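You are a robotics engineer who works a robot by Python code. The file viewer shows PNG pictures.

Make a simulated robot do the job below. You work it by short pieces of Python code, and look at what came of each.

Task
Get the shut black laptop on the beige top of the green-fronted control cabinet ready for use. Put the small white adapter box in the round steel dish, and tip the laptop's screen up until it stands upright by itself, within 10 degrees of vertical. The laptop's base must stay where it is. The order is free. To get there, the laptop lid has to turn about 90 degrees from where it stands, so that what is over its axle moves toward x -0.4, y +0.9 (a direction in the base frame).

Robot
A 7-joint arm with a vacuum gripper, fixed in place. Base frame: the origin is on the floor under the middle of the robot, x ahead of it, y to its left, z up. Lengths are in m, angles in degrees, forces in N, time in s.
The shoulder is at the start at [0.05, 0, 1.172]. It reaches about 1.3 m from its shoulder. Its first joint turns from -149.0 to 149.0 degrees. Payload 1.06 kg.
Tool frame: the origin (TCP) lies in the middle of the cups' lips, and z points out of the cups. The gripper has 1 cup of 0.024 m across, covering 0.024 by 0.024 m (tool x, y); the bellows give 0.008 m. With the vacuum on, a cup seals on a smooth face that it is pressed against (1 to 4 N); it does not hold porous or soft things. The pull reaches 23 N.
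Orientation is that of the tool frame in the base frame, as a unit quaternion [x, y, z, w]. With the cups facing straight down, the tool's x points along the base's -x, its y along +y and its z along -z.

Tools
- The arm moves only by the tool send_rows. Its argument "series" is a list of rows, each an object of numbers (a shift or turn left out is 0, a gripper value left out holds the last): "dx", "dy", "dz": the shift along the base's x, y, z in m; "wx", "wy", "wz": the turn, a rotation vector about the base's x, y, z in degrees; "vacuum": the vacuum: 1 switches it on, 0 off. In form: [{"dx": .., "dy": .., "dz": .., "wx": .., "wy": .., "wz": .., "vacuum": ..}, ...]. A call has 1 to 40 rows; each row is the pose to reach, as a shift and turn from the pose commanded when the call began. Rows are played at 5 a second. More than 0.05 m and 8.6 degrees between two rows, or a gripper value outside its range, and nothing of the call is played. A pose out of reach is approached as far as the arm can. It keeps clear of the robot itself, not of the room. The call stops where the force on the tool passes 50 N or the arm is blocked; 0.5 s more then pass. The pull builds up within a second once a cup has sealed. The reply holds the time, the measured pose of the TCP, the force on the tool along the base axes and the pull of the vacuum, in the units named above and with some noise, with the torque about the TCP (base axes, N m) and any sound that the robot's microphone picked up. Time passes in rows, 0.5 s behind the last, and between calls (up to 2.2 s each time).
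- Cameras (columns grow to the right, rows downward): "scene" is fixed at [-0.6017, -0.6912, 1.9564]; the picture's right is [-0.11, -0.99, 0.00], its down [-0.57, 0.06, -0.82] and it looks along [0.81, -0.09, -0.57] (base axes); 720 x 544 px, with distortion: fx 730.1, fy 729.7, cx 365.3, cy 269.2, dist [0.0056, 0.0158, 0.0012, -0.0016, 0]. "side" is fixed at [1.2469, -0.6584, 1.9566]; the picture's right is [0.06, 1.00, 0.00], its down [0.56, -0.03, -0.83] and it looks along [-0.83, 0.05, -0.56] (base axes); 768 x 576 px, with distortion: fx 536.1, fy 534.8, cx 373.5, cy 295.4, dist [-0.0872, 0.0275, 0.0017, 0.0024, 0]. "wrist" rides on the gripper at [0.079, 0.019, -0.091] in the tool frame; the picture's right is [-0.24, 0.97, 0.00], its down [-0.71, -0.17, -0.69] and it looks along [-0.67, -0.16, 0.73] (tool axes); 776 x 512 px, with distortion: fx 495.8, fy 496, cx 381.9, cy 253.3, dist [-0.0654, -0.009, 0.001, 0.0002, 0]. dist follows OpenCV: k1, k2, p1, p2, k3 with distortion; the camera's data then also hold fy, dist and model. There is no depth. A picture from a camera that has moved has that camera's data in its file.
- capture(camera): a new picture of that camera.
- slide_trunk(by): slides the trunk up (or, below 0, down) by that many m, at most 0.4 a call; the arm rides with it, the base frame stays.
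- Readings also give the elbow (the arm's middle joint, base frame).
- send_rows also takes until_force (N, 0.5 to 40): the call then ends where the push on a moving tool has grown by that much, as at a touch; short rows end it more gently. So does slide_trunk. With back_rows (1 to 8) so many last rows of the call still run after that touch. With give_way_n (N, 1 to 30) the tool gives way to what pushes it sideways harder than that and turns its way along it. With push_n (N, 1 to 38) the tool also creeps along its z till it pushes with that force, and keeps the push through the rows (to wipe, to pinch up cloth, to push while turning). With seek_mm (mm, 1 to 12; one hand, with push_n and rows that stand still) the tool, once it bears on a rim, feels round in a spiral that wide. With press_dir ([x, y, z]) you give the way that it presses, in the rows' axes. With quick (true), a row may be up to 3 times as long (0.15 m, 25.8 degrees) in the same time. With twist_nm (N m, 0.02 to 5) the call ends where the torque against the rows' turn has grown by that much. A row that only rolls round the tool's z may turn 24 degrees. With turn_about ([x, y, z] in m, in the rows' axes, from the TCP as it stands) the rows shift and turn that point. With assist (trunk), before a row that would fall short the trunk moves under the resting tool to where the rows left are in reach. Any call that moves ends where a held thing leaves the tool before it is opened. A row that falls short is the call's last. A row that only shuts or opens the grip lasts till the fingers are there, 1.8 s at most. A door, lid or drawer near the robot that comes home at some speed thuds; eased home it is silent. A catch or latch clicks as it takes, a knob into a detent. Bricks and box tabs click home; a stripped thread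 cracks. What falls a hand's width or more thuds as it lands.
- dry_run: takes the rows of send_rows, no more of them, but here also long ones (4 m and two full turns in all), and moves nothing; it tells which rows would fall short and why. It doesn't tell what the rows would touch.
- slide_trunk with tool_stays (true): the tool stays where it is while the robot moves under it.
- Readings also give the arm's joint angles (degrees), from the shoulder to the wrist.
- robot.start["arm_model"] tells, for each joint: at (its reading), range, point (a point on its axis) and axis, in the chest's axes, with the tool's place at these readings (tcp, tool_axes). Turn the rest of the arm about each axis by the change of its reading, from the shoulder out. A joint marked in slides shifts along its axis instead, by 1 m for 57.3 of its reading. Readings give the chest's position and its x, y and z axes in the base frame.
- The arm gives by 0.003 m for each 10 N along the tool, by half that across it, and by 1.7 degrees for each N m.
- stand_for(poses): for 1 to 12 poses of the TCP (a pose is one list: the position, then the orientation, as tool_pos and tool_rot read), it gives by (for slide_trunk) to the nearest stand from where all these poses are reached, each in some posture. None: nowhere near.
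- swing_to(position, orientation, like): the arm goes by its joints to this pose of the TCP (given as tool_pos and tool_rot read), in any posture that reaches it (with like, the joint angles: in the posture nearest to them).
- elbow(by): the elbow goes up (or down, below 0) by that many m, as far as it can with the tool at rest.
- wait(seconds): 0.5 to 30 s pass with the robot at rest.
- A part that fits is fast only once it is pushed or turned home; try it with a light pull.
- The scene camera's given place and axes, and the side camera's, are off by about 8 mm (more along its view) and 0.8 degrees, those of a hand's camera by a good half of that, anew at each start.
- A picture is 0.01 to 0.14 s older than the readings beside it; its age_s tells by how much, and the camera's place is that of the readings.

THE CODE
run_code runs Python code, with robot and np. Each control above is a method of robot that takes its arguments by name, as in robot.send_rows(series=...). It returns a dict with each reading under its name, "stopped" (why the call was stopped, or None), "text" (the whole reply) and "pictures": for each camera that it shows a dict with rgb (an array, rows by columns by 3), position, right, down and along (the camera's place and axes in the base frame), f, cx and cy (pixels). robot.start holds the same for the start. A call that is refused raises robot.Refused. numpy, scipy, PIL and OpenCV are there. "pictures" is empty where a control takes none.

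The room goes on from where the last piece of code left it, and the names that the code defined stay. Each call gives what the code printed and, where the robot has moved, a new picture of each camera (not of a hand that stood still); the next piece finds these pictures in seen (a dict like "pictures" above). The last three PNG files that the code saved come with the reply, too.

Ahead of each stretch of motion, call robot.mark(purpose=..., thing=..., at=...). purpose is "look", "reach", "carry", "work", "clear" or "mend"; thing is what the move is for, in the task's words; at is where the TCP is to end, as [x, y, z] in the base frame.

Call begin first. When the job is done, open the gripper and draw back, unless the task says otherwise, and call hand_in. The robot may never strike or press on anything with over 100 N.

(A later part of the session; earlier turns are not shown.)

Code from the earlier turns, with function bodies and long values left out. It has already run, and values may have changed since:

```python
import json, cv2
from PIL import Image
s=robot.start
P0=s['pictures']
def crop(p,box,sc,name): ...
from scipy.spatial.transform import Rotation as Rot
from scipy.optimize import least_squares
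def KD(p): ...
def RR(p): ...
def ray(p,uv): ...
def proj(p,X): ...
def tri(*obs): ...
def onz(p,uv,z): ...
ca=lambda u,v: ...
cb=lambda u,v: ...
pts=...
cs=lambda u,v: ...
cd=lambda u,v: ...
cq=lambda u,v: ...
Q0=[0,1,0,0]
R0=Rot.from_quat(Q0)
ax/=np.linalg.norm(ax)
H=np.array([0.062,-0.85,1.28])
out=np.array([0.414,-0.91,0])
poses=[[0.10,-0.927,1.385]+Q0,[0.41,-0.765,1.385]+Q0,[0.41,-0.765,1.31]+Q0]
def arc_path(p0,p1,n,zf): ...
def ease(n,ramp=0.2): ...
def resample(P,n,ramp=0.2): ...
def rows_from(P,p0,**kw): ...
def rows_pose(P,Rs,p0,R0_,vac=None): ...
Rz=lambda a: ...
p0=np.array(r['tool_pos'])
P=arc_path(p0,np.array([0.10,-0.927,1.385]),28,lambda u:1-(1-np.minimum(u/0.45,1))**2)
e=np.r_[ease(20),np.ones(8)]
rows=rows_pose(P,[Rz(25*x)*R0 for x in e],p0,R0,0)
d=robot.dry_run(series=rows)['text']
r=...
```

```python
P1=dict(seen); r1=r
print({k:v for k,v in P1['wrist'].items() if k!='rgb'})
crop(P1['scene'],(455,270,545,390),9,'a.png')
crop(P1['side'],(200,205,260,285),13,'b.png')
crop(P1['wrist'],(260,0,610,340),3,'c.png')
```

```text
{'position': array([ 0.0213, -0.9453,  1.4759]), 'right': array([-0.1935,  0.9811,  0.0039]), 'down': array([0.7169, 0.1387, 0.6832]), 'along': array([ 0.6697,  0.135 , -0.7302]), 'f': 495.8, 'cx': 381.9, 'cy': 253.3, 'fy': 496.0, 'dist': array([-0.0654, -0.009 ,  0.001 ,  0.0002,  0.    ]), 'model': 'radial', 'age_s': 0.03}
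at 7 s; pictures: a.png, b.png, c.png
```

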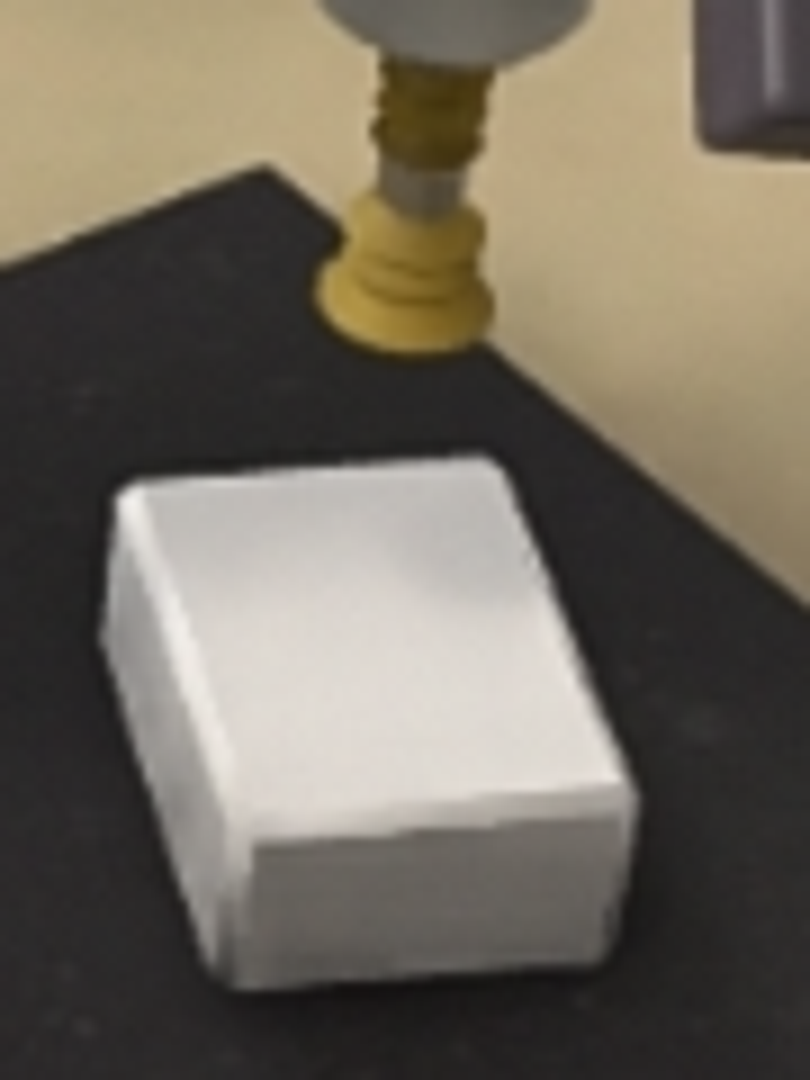

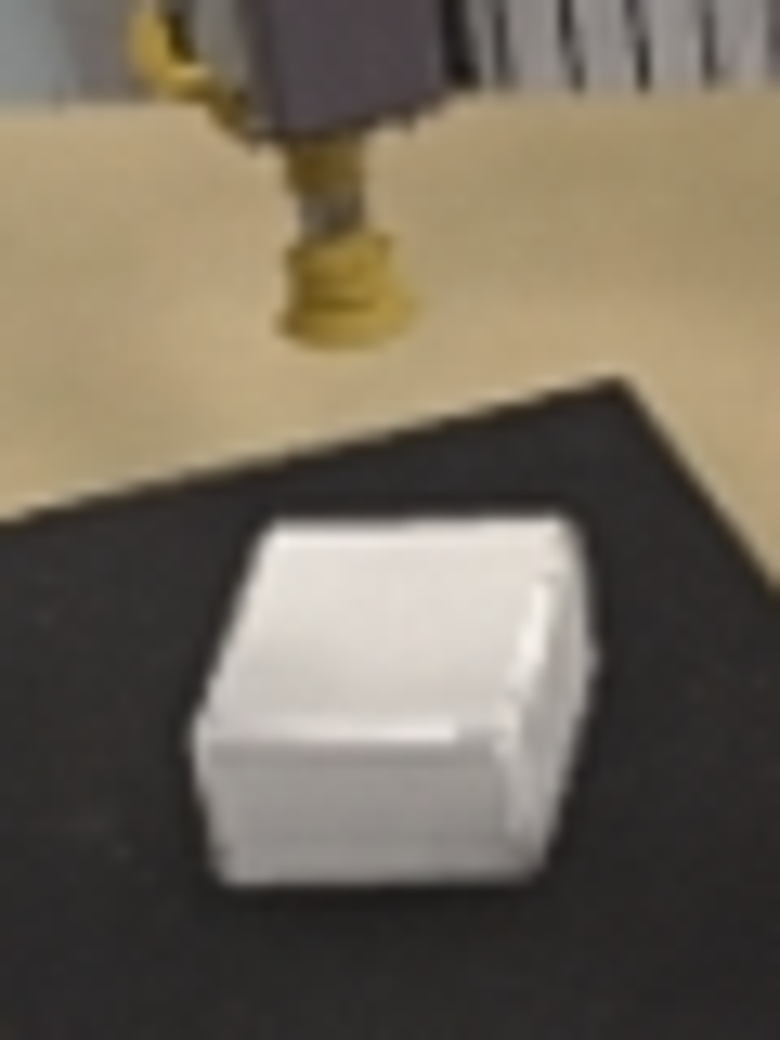

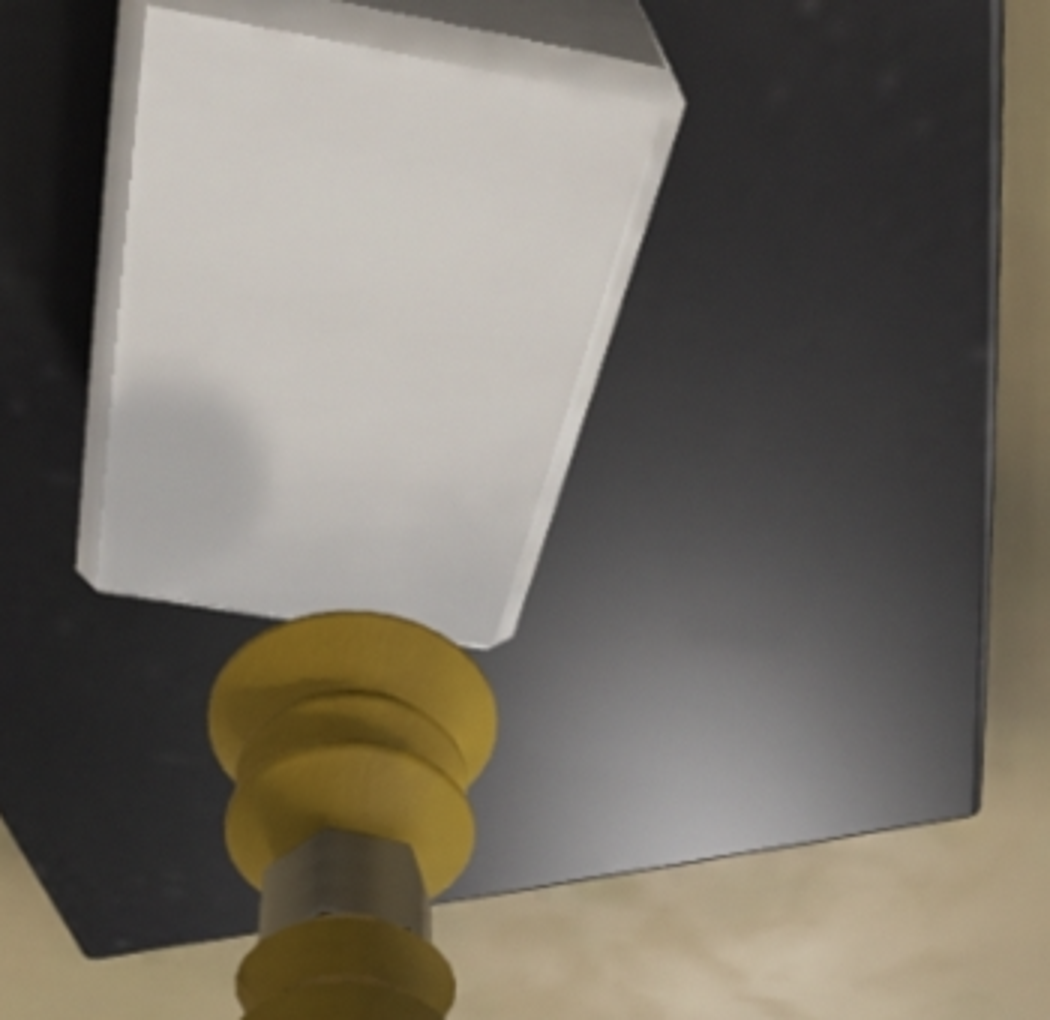

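```python
def C(x0,y0,sc): return lambda u,v:(x0+u/sc-.5,y0+v/sc-.5)
c1=C(455,270,9);c2=C(200,205,13);c3=C(260,0,3)
def adj(p,x):
    q=dict(p);M=RR(p)
    q['position']=np.array(p['position'])+M.T@x[:3]
    M2=Rot.from_rotvec(x[3:]).as_matrix()@M
    q['right'],q['down'],q['along']=M2;return q
def rect(x):
    cx,cy,z,a,w,d=x;u=np.array([np.cos(a),np.sin(a),0]);v=np.array([-np.sin(a),np.cos(a),0]);c=np.array([cx,cy,z])
    return [c+u*w/2+v*d/2,c+u*w/2-v*d/2,c-u*w/2-v*d/2,c-u*w/2+v*d/2]
obs=[] # cam name, pic, point key, uv, sigma
for k in 'ABCD':
    obs+= [('scene',P0['scene'],k,pts[k][0],.6),('side',P0['side'],k,pts[k][1],.6)]
obs+=[('wrist',P1['wrist'],'A',c3(975,815),1.5),('wrist',P1['wrist'],'B',c3(88,960),1.5)]
for k,a,b,w in (('b1',(138,482),(495,722),(498,650)),('b2',(490,456),(215,725),(97,591)),('b3',(620,783),(277,520),(149,6)),('b4',(250,818),(555,516),(660,103))):
    obs+=[('scene',P1['scene'],k,c1(*a),.7),('side',P1['side'],k,c2(*b),.7),('wrist',P1['wrist'],k,c3(*w),1.5)]
obs+=[('scene',P0['scene'],'t0',cs(395,778),.7),('side',P0['side'],'t0',cd(266,640),.7),
('scene',P1['scene'],'t1',c1(405,298),.5),('side',P1['side'],'t1',c2(347,316),.5),('wrist',P1['wrist'],'t1',c3(353,720),2)]
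obs+=[('scene',P0['scene'],'cab2',(551,194),1.5),('side',P0['side'],'cab2',(60,418),1.5),('wrist',P1['wrist'],'cab2',(82,460),2),
('scene',P0['scene'],'dish',cq(637,404),.7),('side',P0['side'],'dish',cb(716,765),.7)]
known={'t0':np.array(s['tool_pos']),'t1':np.array(r1['tool_pos'])}
ci={'scene':0,'side':6,'wrist':12}
def model(x):
    X=dict(known);X.update(zip('ABCD',rect(x[18:24])));X.update(zip(['b1','b2','b3','b4'],rect(x[24:30])));X['cab2']=x[30:33];X['dish']=x[33:36];return X
extra=lambda x:[]
def res(x):
    X=model(x);o=[]
    for c,p,k,uv,sg in obs: o+=list((proj(adj(p,x[ci[c]:ci[c]+6]),X[k])[0]-uv)/sg)
    sg=np.r_[.006,.006,.01,[np.radians(.6)]*3]
    return np.r_[o,x[:6]/sg,x[6:12]/sg,x[12:18]/(sg*.55),extra(x)]
x0=np.r_[np.zeros(18),.1,-.93,1.285,.43,.276,.175,.1,-.93,1.32,0,.075,.055,.57,-1.16,1.26,.41,-.77,1.27]
sol=least_squares(res,x0,x_scale=.01);x=sol.x
sd=np.sqrt(np.diag(np.linalg.inv(sol.jac.T@sol.jac)))
print(x.reshape(-1,6));print(sd.reshape(-1,6));print(sol.cost)
for o,e in zip(obs,sol.fun[:2*len(obs)].reshape(-1,2)):print(o[0],o[2],e*o[4])
print(model(x))
```

```text
[[ 0.0002  0.0028 -0.011   0.009   0.0151  0.0003]
 [-0.0005 -0.0029  0.0009 -0.0013 -0.0064  0.0088]
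 [ 0.0025 -0.0004 -0.0071  0.0002  0.0066 -0.0007]
 [ 0.0978 -0.9341  1.2869  0.437   0.2764  0.1757]
 [ 0.1002 -0.9301  1.3231  0.0063  0.074   0.0536]
 [ 0.5747 -1.1633  1.2612  0.4106 -0.7698  1.2763]]
[[0.0032 0.0034 0.0039 0.0031 0.0027 0.0028]
 [0.0044 0.0041 0.002  0.0035 0.0036 0.0023]
 [0.0007 0.0008 0.0018 0.0041 0.0035 0.004 ]
 [0.0011 0.0006 0.0009 0.0031 0.0012 0.0009]
 [0.001  0.0005 0.001  0.0059 0.0008 0.0006]
 [0.0028 0.002  0.0023 0.0018 0.0011 0.0014]]
11.12476427593576
scene A [-0.4547  0.1461]
side A [-0.2306  0.1046]
scene B [0.1248 0.2407]
side B [-0.0276 -0.0822]
scene C [ 0.1031 -0.2009]
side C [ 0.2035 -0.4608]
scene D [-0.0191  0.0124]
side D [-0.1079  0.2067]
wrist A [-0.6153 -0.3552]
wrist B [0.1712 0.6343]
scene b1 [-0.0439  0.0112]
side b1 [ 0.5807 -0.5451]
wrist b1 [-1.2757 -0.3887]
scene b2 [-0.686  -0.0112]
side b2 [-0.5493 -0.1058]
wrist b2 [0.3891 0.0041]
scene b3 [0.1529 0.1169]
side b3 [-0.0237  0.6561]
wrist b3 [-0.4084 -0.4004]
scene b4 [ 0.3868 -0.5032]
side b4 [0.2137 0.3362]
wrist b4 [0.9242 0.2683]
scene t0 [ 0.2218 -0.2143]
side t0 [ 0.3055 -0.1161]
scene t1 [0.3851 0.1647]
side t1 [ 0.1242 -0.0045]
wrist t1 [1.0097 0.3694]
scene cab2 [ 0.1894 -0.2841]
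side cab2 [0.8989 0.5303]
wrist cab2 [-0.7525  0.1504]
scene dish [-0.6322  0.1214]
side dish [-0.7533 -0.0601]
{'t0': array([ 0.7127, -0.2739,  1.1298]), 't1': array([ 0.0989, -0.9289,  1.3856]), 'A': array([ 0.1859, -0.796 ,  1.2869]), 'B': array([ 0.2602, -0.9552,  1.2869]), 'C': array([ 0.0098, -1.0722,  1.2869]), 'D': array([-0.0646, -0.913 ,  1.2869]), 'b1': array([ 0.137 , -0.9031,  1.3231]), 'b2': array([ 0.1374, -0.9566,  1.3231]), 'b3': array([ 0.0633, -0.9571,  1.3231]), 'b4': array([ 0.063 , -0.9035,  1.3231]), 'cab2': array([ 0.5747, -1.1633,  1.2612]), 'dish': array([ 0.4106, -0.7698,  1.2763])}
at 7 s; pictures: none, as the robot has not moved
```

```python
xcal=x.copy()
robot.mark(purpose="reach",thing="small white adapter box",at=[0.1002,-0.930,1.321])
p=np.array(r['tool_pos']); tgt=np.array([0.1002,-0.930,1.331])
r=robot.send_rows(series=rows_from([p+(tgt-p)*e for e in ease(4,.3)],p));print(r['text'])
r=robot.send_rows(series=[dict(dz=-0.002*i,vacuum=1) for i in range(1,9)],until_force=3);print(r['text'])
```

```text
time_s: 8.3
tool_pos: [0.1019, -0.9293, 1.3318]
tool_rot: [-0.215, 0.977, 0.002, -0.001]
contact_force: [-0.2, 0.4, -0.9]
moment: [-0.06, 0.01, 0.01]
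pull: 0.1
joint angles: [86.8, 108.7, 14.4, 14.4, -0.2, -109.0, -111.7]
elbow: [0.094, -0.8346, 1.4885]
joints allow a turn about the tool's z of: [280.0, -60.0]
trunk travel left (down, up): [-0.707, 0.003]
chest position: [0.0001, 0.0003, 1.2091]
chest axes: [[1.0, 0.0, 0.0], [0.0, 1.0, 0.0001], [0.0, -0.0001, 1.0]]
time_s: 10.1
tool_pos: [0.1016, -0.9289, 1.3224]
tool_rot: [-0.215, 0.977, 0.001, -0.001]
contact_force: [0.3, -0.1, -0.1]
moment: [-0.03, -0.01, 0.01]
pull: 22.4
joint angles: [86.8, 108.3, 14.3, 14.3, -0.2, -108.5, -111.7]
elbow: [0.0991, -0.8366, 1.4861]
joints allow a turn about the tool's z of: [280.0, -60.0]
trunk travel left (down, up): [-0.704, 0.006]
chest position: [0.0001, 0.0004, 1.2091]
chest axes: [[1.0, 0.0, 0.0], [0.0, 1.0, 0.0], [0.0, 0.0, 1.0]]
stopped in row 7: the force on the tool changed by as much as was asked; the commanded pose now lies on the row's line, as far along as the tool got
at 10 s; pictures: scene, wrist, side
```

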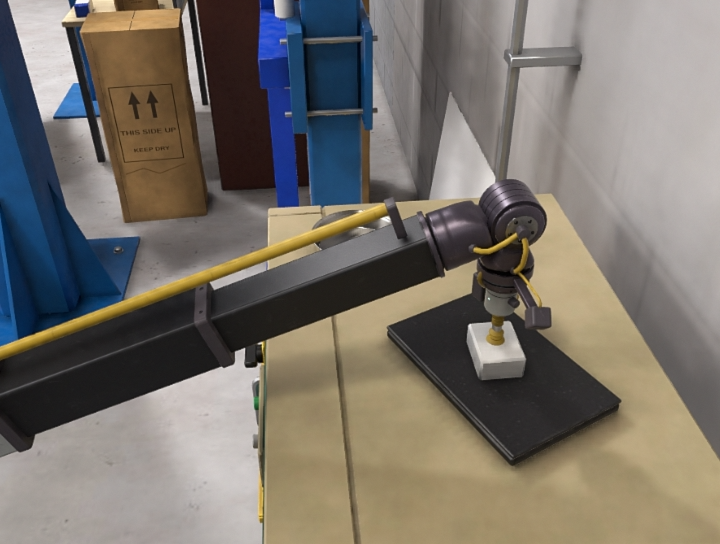

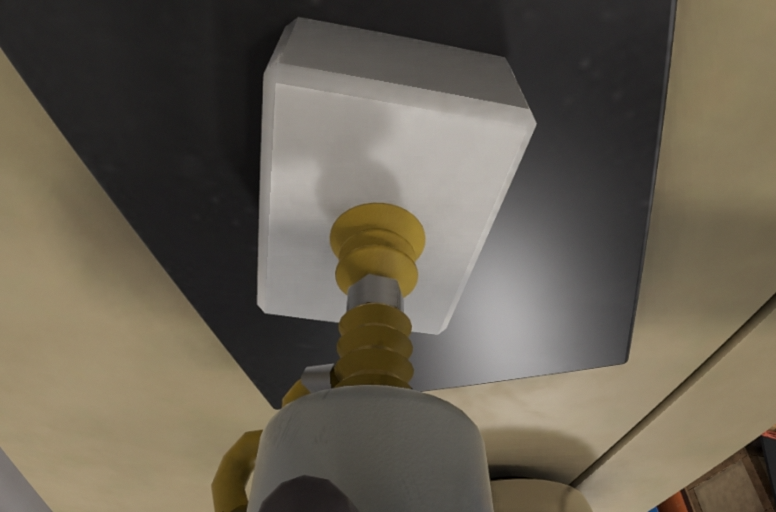

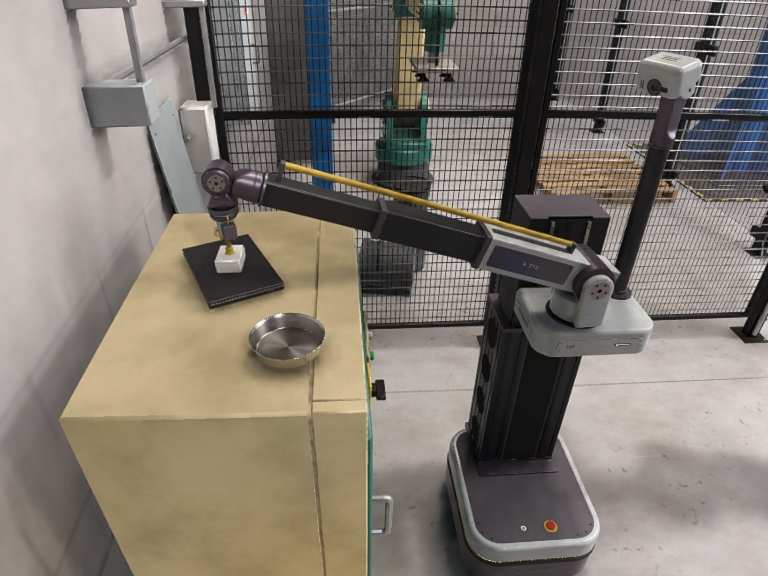

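```python
P2=dict(seen); r2=r
def cam(p,c,xx=None):
    xx=xcal if xx is None else xx
    return adj(p,xx[ci[c]:ci[c]+6])
sc,sd_=cam(P0['scene'],'scene'),cam(P0['side'],'side')
rim,_=tri((sc,cq(635,322)),(sd_,cb(703,697)));print(rim,_)
print('cab',tri((sc,(268.5,208.5)),(sd_,(366,414))))
def overlay(p,box,scl,curves,name):
    im=Image.fromarray(p['rgb']).crop(box);im=np.array(im.resize((im.width*scl,im.height*scl),Image.BICUBIC))
    for X,col in curves:
        uv=(proj(p,np.array(X))+.5-box[:2])*scl-.5
        for q in uv: cv2.circle(im,(int(round(q[0])),int(round(q[1]))),2,col,-1)
    Image.fromarray(im).save(name)
t=np.linspace(0,2*np.pi,60)
circ=lambda c,R:np.c_[c[0]+R*np.cos(t),c[1]+R*np.sin(t),c[2]+0*t]
cv=[(circ(rim,.073),(255,0,0)),(circ([rim[0],rim[1],1.275],.06),(0,255,0))]
overlay(sc,(290,190,420,290),7,cv,'a.png');overlay(sd_,(235,300,340,380),8,cv,'b.png');overlay(cam(P1['wrist'],'wrist'),(380,370,620,512),4,cv,'c.png')
def bez(pts_,n=300):
    from scipy.interpolate import BSpline
    pts_=np.array(pts_);k=2;m=len(pts_);kn=np.r_[[0]*k,np.linspace(0,1,m-k+1),[1]*k]
    return BSpline(kn,pts_,k)(np.linspace(0,1,n))
p=np.array(r['tool_pos']);T=np.array([0.411,-0.7695,1.322]);dr=(T-p)*[1,1,0];dr/=np.linalg.norm(dr)
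zc=1.375;up=lambda q,z:np.array([q[0],q[1],z])
Pc=resample(bez([p,up(p,zc-.01),up(p+dr*.08,zc),up(T-dr*.05,zc),up(T,zc),T]),18,.3)
print(Pc);rowsc=rows_from(Pc,p,vacuum=1);print(robot.dry_run(series=rowsc)['text'])
```

```text
[ 0.4098 -0.7705  1.3043] [np.float64(0.00016941644671122065), np.float64(0.00016941644671100793)]
cab (array([ 0.5831, -0.6225,  1.2598]), [np.float64(0.0005765556644066056), np.float64(0.0005765556644064216)])
[[ 0.1016 -0.9289  1.3255]
 [ 0.1024 -0.9285  1.3346]
 [ 0.1066 -0.9263  1.3491]
 [ 0.1198 -0.9195  1.3641]
 [ 0.1434 -0.9074  1.3708]
 [ 0.1727 -0.8923  1.3731]
 [ 0.2021 -0.8771  1.3742]
 [ 0.2315 -0.862   1.3748]
 [ 0.2609 -0.8468  1.375 ]
 [ 0.2903 -0.8317  1.375 ]
 [ 0.3197 -0.8166  1.375 ]
 [ 0.3491 -0.8014  1.375 ]
 [ 0.3785 -0.7863  1.375 ]
 [ 0.4014 -0.7745  1.3688]
 [ 0.4089 -0.7706  1.3494]
 [ 0.4107 -0.7697  1.3342]
 [ 0.411  -0.7695  1.3251]
 [ 0.411  -0.7695  1.322 ]]
every row is in reach
at 10 s; pictures: scene, wrist, side, a.png, b.png, c.png
```

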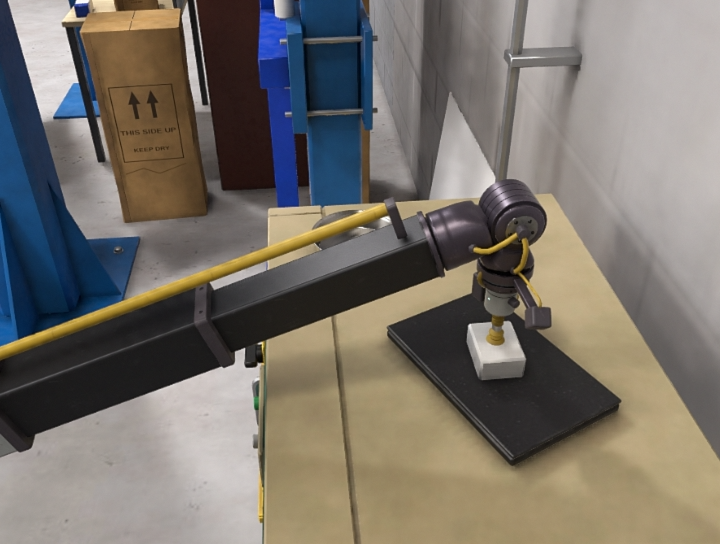

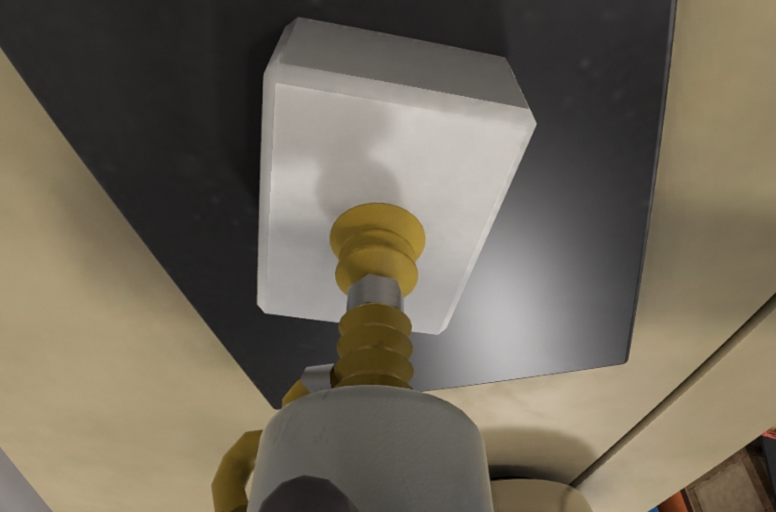

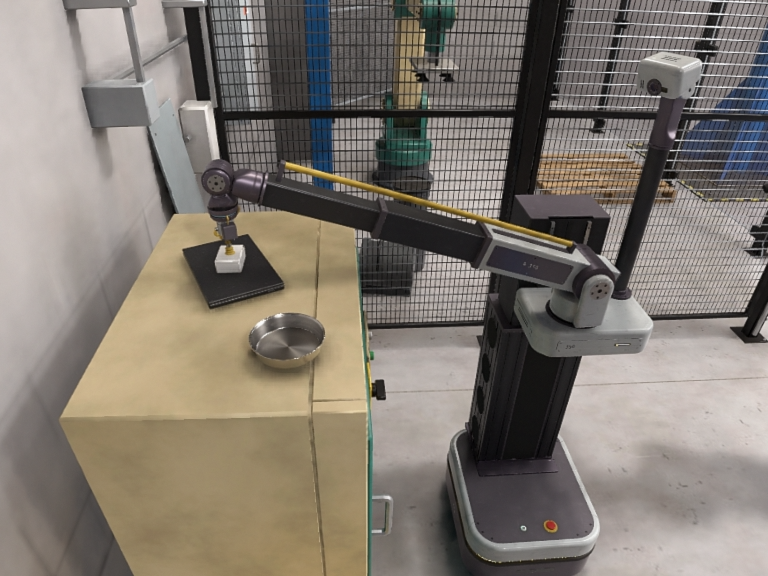

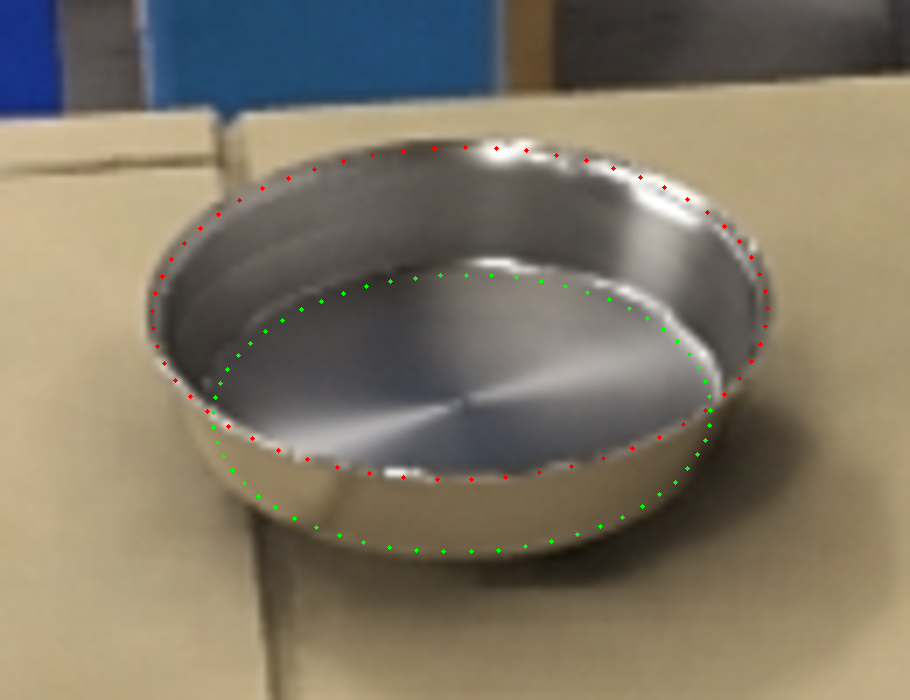

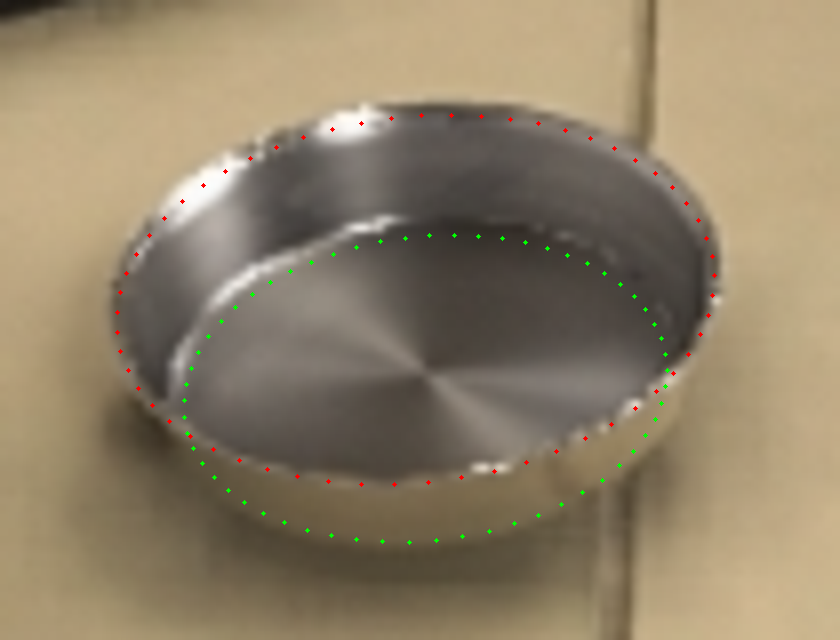

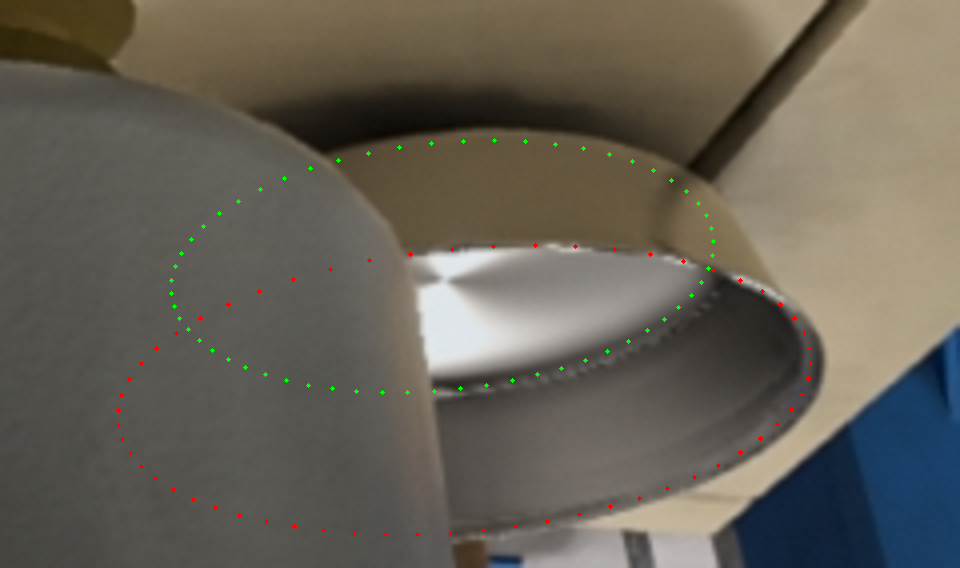

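```python
robot.mark(purpose="carry",thing="small white adapter box",at=[0.411,-0.7695,1.311])
r=robot.send_rows(series=rowsc);print(r['text'])
if r['stopped'] is None and r['pull']>15:
    r=robot.send_rows(series=[dict(dz=-0.002*i,vacuum=1) for i in range(1,13)],until_force=2.5);print(r['text'])
```

```text
time_s: 14.2
tool_pos: [0.4107, -0.7701, 1.3231]
tool_rot: [-0.214, 0.977, 0.0, 0.002]
contact_force: [0.1, -0.5, -0.9]
moment: [0.0, 0.02, -0.02]
pull: 23.1
joint angles: [64.9, 109.9, 12.2, 12.2, 0.2, -109.9, -89.7]
elbow: [0.3714, -0.686, 1.4807]
joints allow a turn about the tool's z of: [260.0, -80.0]
trunk travel left (down, up): [-0.704, 0.006]
chest position: [0.0001, 0.0002, 1.2091]
chest axes: [[1.0, 0.0, 0.0], [0.0, 1.0, 0.0002], [0.0, -0.0002, 1.0]]
time_s: 15.9
tool_pos: [0.4114, -0.7692, 1.3146]
tool_rot: [-0.214, 0.977, 0.0, 0.002]
contact_force: [-0.4, 0.3, -1.6]
moment: [0.01, 0.0, 0.01]
pull: 23.1
joint angles: [64.9, 109.4, 12.1, 12.1, 0.2, -109.4, -89.7]
elbow: [0.3692, -0.6862, 1.4736]
joints allow a turn about the tool's z of: [260.0, -80.0]
trunk travel left (down, up): [-0.704, 0.006]
chest position: [0.0001, 0.0003, 1.2091]
chest axes: [[1.0, 0.0, 0.0], [0.0, 1.0, 0.0], [0.0, 0.0, 1.0]]
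stopped in row 6: the force on the tool changed by as much as was asked; the commanded pose now lies on the row's line, as far along as the tool got
at 16 s; pictures: scene, wrist, side
```

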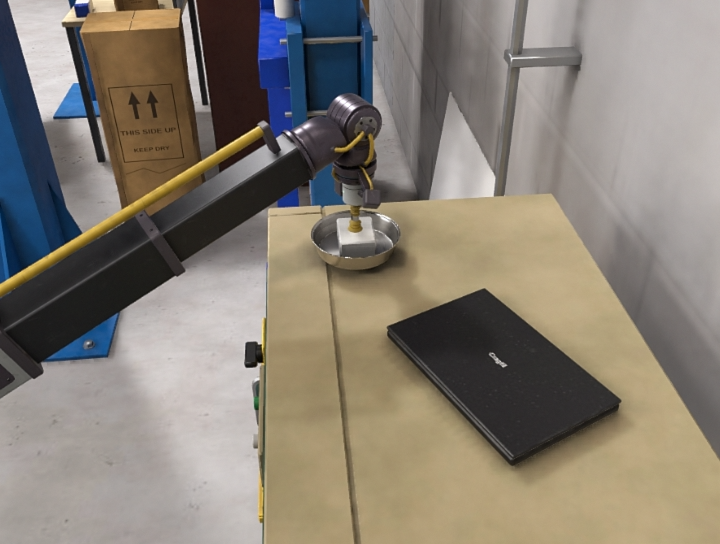

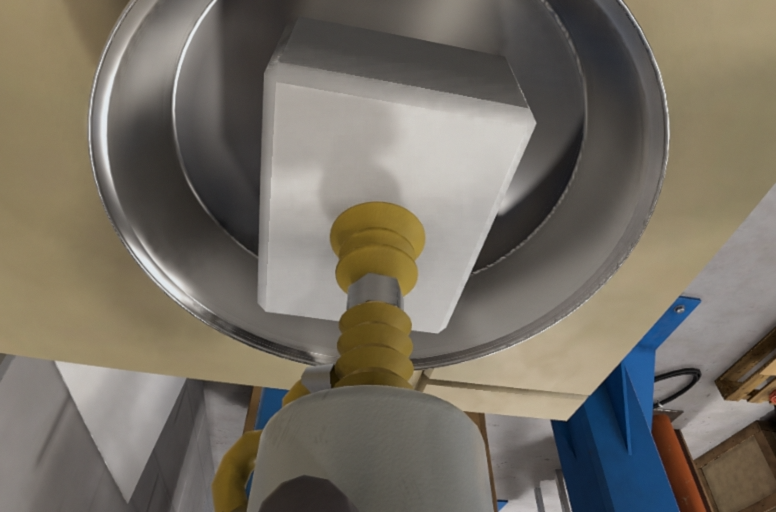

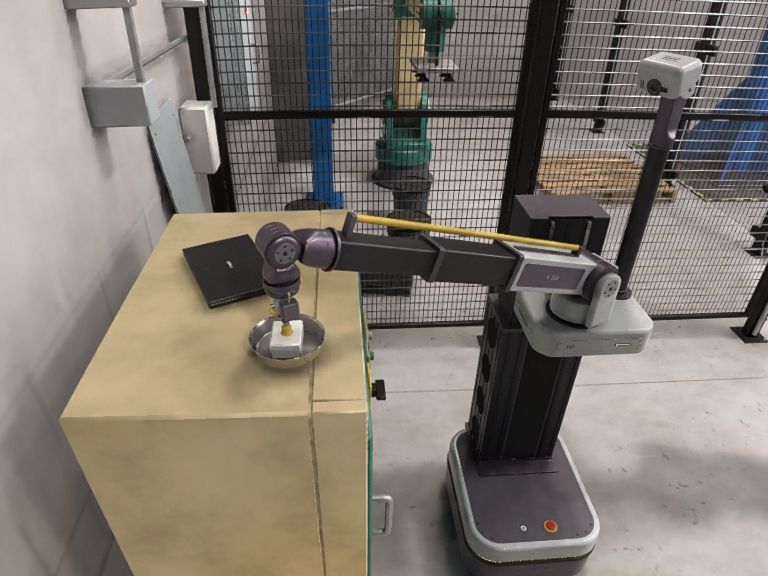

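```python
P3=dict(seen); r3=r
def avg(c,n=8):
    ps=[robot.capture(camera=c)['pictures'][c] for _ in range(n)]
    q=dict(ps[0]);q['f32']=np.mean([p['rgb'].astype(np.float32) for p in ps],0);q['rgb']=q['f32'].round().astype(np.uint8)
    for k in ('position','right','down','along'): q[k]=np.mean([p[k] for p in ps],0)
    return q
A3={c:avg(c) for c in ('scene','side')}
def bright(p,g=.55):
    q=dict(p);a=p.get('f32',p['rgb']).astype(float);q['rgb']=(255*np.clip(a/170,0,1)**g).astype(np.uint8);return q
crop(bright(A3['scene']),(485,425,555,480),14,'a.png')
crop(bright(A3['scene']),(375,310,435,365),14,'b.png')
crop(bright(P0['side']),(245,265,295,305),18,'c.png')
```

```text
at 16 s; pictures: a.png, b.png, c.png
```

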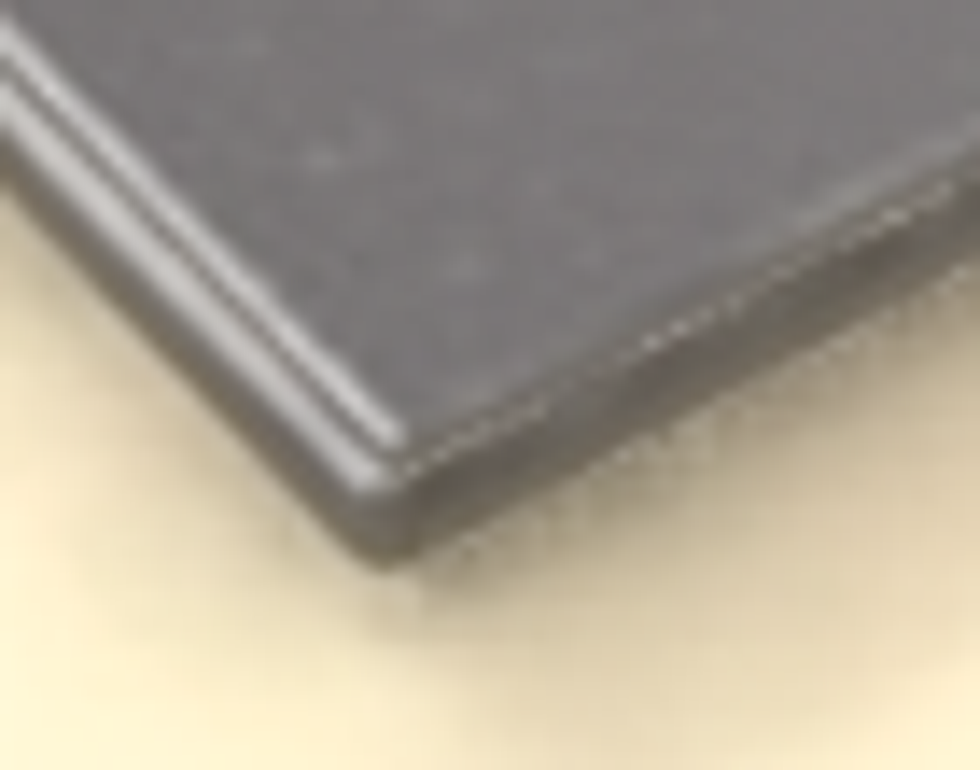

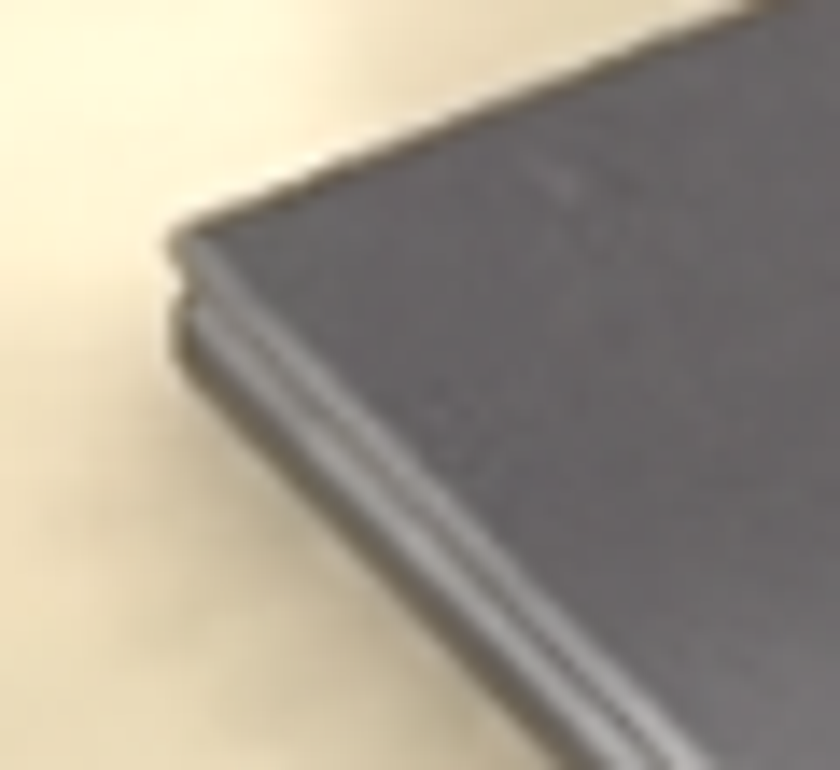

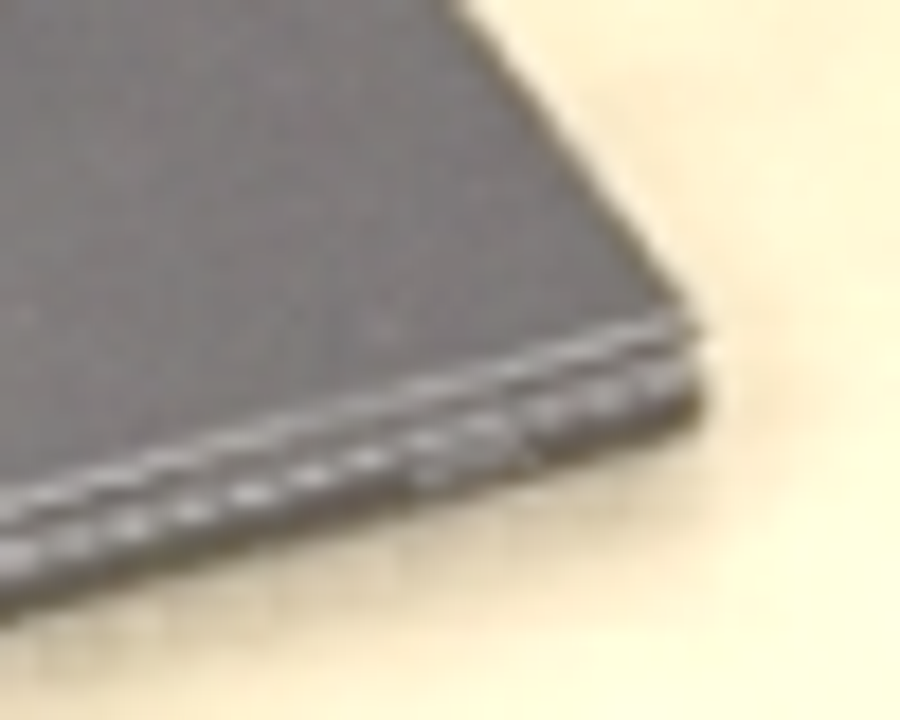

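```python
L=model(xcal); a_=xcal[21]
uH=np.array([np.cos(a_),np.sin(a_),0]); out=np.array([np.sin(a_),-np.cos(a_),0]); ez=np.array([0,0,1.])
E=(L['A']+L['D'])/2; G=E+0.152*out; print(E,G)
p=np.array(r['tool_pos'])
robot.mark(purpose="clear",thing="small white adapter box",at=[float(v) for v in p])
r=robot.send_rows(series=[dict(vacuum=0)]*2);print(r['text'])
if r['pull']<2:
    p=np.array(r['tool_pos']);T=up(G,1.297);dr=(T-p)*[1,1,0];dr/=np.linalg.norm(dr);zc=1.35
    Pc=resample(bez([p,up(p,zc-.005),up(p+dr*.07,zc),up(T-dr*.08,zc),up(T,zc-.015),T]),15,.3)
    rows=rows_from(Pc,p,vacuum=0);d=robot.dry_run(series=rows)['text'];print(Pc,d)
    if d.startswith('every'):
        robot.mark(purpose="reach",thing="laptop lid",at=[float(v) for v in G])
        r=robot.send_rows(series=rows);print(r['text'])
```

```text
[ 0.0606 -0.8545  1.2869] [ 0.1249 -0.9922  1.2869]
time_s: 16.9
tool_pos: [0.4114, -0.7694, 1.3144]
tool_rot: [-0.214, 0.977, 0.001, 0.002]
contact_force: [-0.3, -0.4, -0.4]
mean force: [0.24, 0.07, -0.42]
moment: [0.0, -0.01, 0.0]
pull: 0.1
joint angles: [64.9, 109.4, 12.1, 12.1, 0.2, -109.4, -89.7]
elbow: [0.3692, -0.6862, 1.4736]
joints allow a turn about the tool's z of: [260.0, -80.0]
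trunk travel left (down, up): [-0.704, 0.006]
chest position: [0.0001, 0.0003, 1.2091]
chest axes: [[1.0, 0.0, 0.0], [0.0, 1.0, 0.0001], [0.0, -0.0001, 1.0]]
[[ 0.4113 -0.7695  1.3187]
 [ 0.4086 -0.7716  1.3311]
 [ 0.3958 -0.7815  1.3445]
 [ 0.3723 -0.7999  1.3483]
 [ 0.3416 -0.8237  1.3494]
 [ 0.311  -0.8475  1.3498]
 [ 0.2804 -0.8713  1.35  ]
 [ 0.2498 -0.8951  1.3499]
 [ 0.2191 -0.919   1.3491]
 [ 0.1885 -0.9428  1.3472]
 [ 0.1581 -0.9664  1.3429]
 [ 0.1363 -0.9834  1.3316]
 [ 0.1269 -0.9907  1.314 ]
 [ 0.1251 -0.9921  1.3013]
 [ 0.1249 -0.9922  1.297 ]] every row is in reach
time_s: 20.4
tool_pos: [0.1244, -0.9929, 1.2961]
tool_rot: [-0.214, 0.977, 0.0, 0.002]
contact_force: [-0.2, 0.2, -0.2]
moment: [0.02, -0.03, -0.01]
pull: 0.1
joint angles: [85.7, 105.8, 15.9, 15.9, 0.2, -105.9, -110.5]
elbow: [0.1157, -0.8965, 1.463]
joints allow a turn about the tool's z of: [280.0, -60.0]
trunk travel left (down, up): [-0.704, 0.006]
chest position: [0.0001, 0.0003, 1.2091]
chest axes: [[1.0, 0.0, 0.0], [0.0, 1.0, 0.0001], [0.0, -0.0001, 1.0]]
at 20 s; pictures: scene, wrist, side
```

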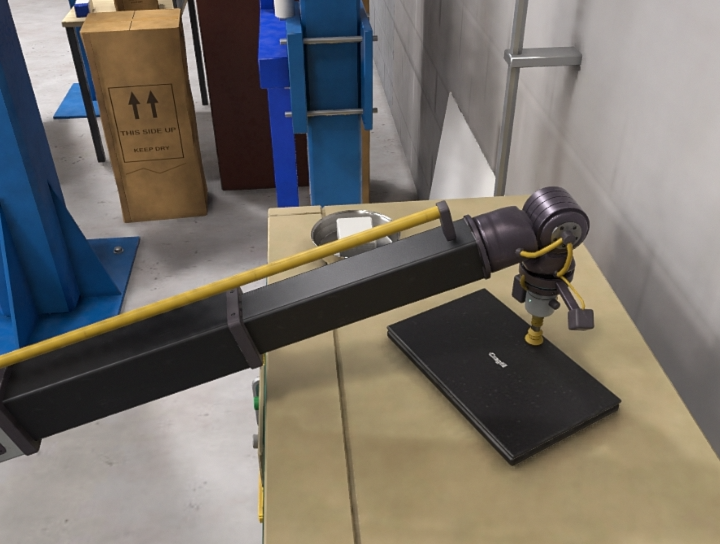

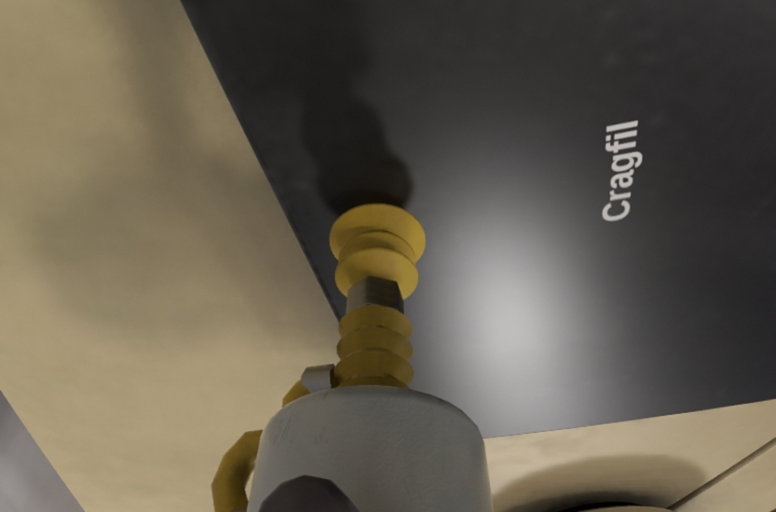

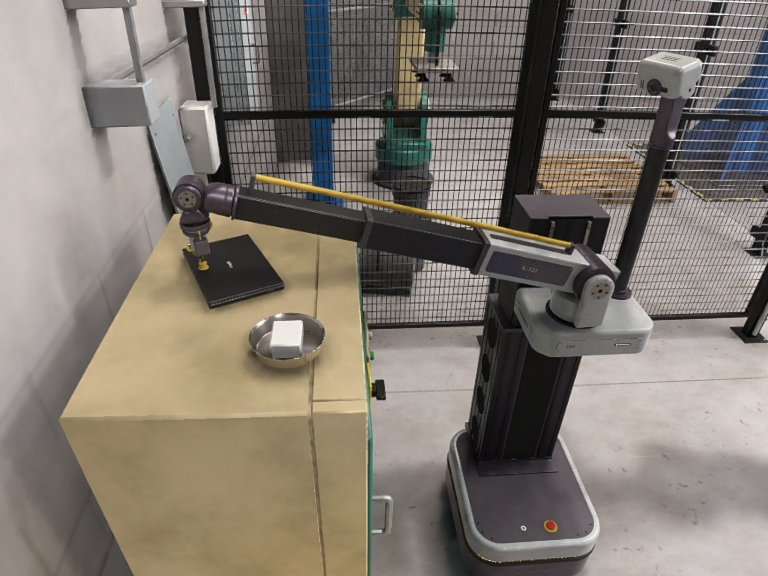

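```python
P4=dict(seen); r4=r
w=cam(P4['wrist'],'wrist')
for uv in ((181,0),(260,163),(338,320),(486,437),(774,399),(622,170)):
    X=onz(w,uv,1.2869)-E;print(uv,X@uH,X@out)
Hh=E+0.002*out-0.004*ez
axo=-uH
def Rh(th): return Rot.from_rotvec(axo*np.radians(th))
p=np.array(r['tool_pos']);g=up(p,1.2865);Rt=Rot.from_quat(r['tool_rot'])
ths=np.linspace(0,96,25)
d=robot.dry_run(series=rows_pose([Hh+Rh(t_).apply(g-Hh) for t_ in ths],[Rh(t_)*Rt for t_ in ths],p,Rt))['text'];print(d)
if d.startswith('every'):
    r=robot.send_rows(series=[dict(dz=-0.002*i,vacuum=1) for i in range(1,10)],until_force=3);print(r['text'])
```

```text
(181, 0) -0.06466605279771856 0.17709396763923524
(260, 163) -0.02438225752429739 0.17704887728633503
(338, 320) 0.03947356685186784 0.17684420146997584
(486, 437) 0.1368562877591926 0.13717711862137652
(774, 399) 0.13987355957152672 0.010099342123065708
(622, 170) -0.00028580794073199286 0.08836391146360598
every row is in reach
time_s: 21.9
tool_pos: [0.1237, -0.9921, 1.2899]
tool_rot: [-0.214, 0.977, 0.0, 0.002]
contact_force: [-0.3, 0.9, 0.1]
moment: [-0.07, 0.02, -0.01]
pull: 23.0
joint angles: [85.8, 105.4, 15.8, 15.8, 0.2, -105.4, -110.5]
elbow: [0.1183, -0.895, 1.4529]
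joints allow a turn about the tool's z of: [280.0, -60.0]
trunk travel left (down, up): [-0.704, 0.006]
chest position: [0.0001, 0.0002, 1.2091]
chest axes: [[1.0, 0.0, 0.0], [0.0, 1.0, 0.0001], [0.0, -0.0001, 1.0]]
stopped in row 5: the force on the tool changed by as much as was asked; the commanded pose now lies on the row's line, as far along as the tool got
at 22 s; pictures: scene, wrist, side
```

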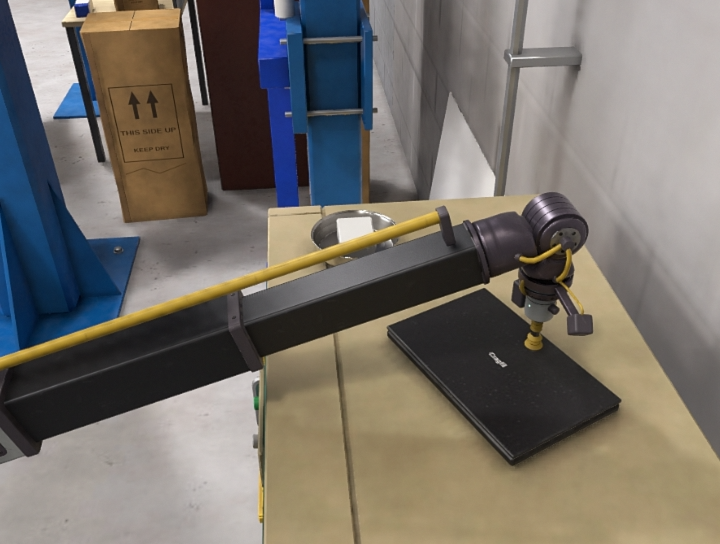

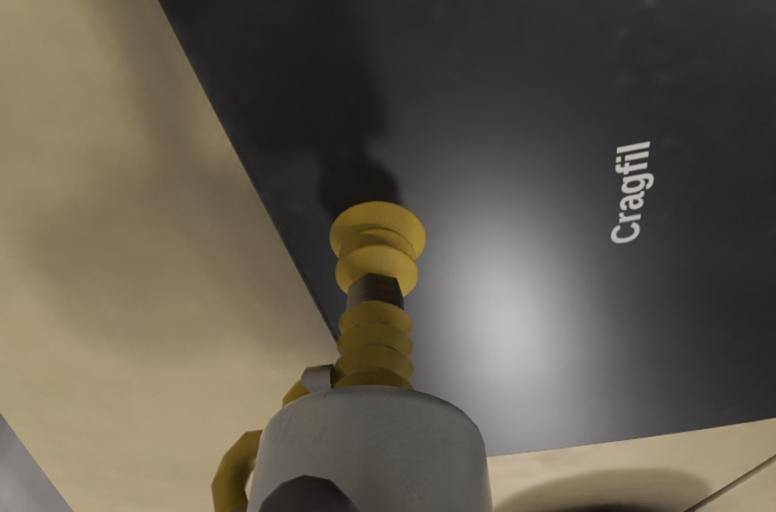

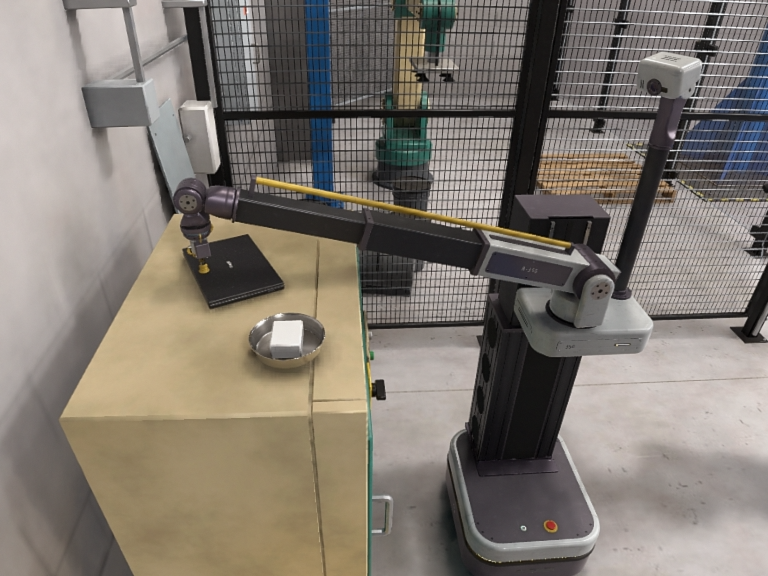

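```python
P5=dict(seen); r5=r
g0=np.array(r['tool_pos']);Rg=Rot.from_quat(r['tool_rot'])
Hh=E+0.002*out; Hh[2]=1.2835
pos_at=lambda th:Hh+Rh(th).apply(g0-Hh)
robot.mark(purpose="work",thing="laptop lid",at=[float(v) for v in pos_at(90)])
ths=35*ease(16,.3)
r=robot.send_rows(series=rows_pose([pos_at(t_) for t_ in ths],[Rh(t_)*Rg for t_ in ths],g0,Rg,1));print(r['text'])
print(pos_at(35))
```

```text
time_s: 25.4
tool_pos: [0.1105, -0.965, 1.375]
tool_rot: [-0.205, 0.932, -0.292, 0.064]
contact_force: [1.3, 0.6, -6.1]
moment: [0.0, -0.04, 0.02]
pull: 22.7
joint angles: [89.0, 110.6, 12.7, 12.7, 13.6, -78.5, -112.7]
elbow: [0.0636, -0.7707, 1.4983]
joints allow a turn about the tool's z of: [280.0, -60.0]
trunk travel left (down, up): [-0.704, 0.006]
chest position: [0.0002, -0.0001, 1.2091]
chest axes: [[1.0, 0.0, -0.0001], [0.0, 1.0, 0.0005], [0.0001, -0.0005, 1.0]]
[ 0.1107 -0.9643  1.3744]
at 25 s; pictures: scene, wrist, side
```

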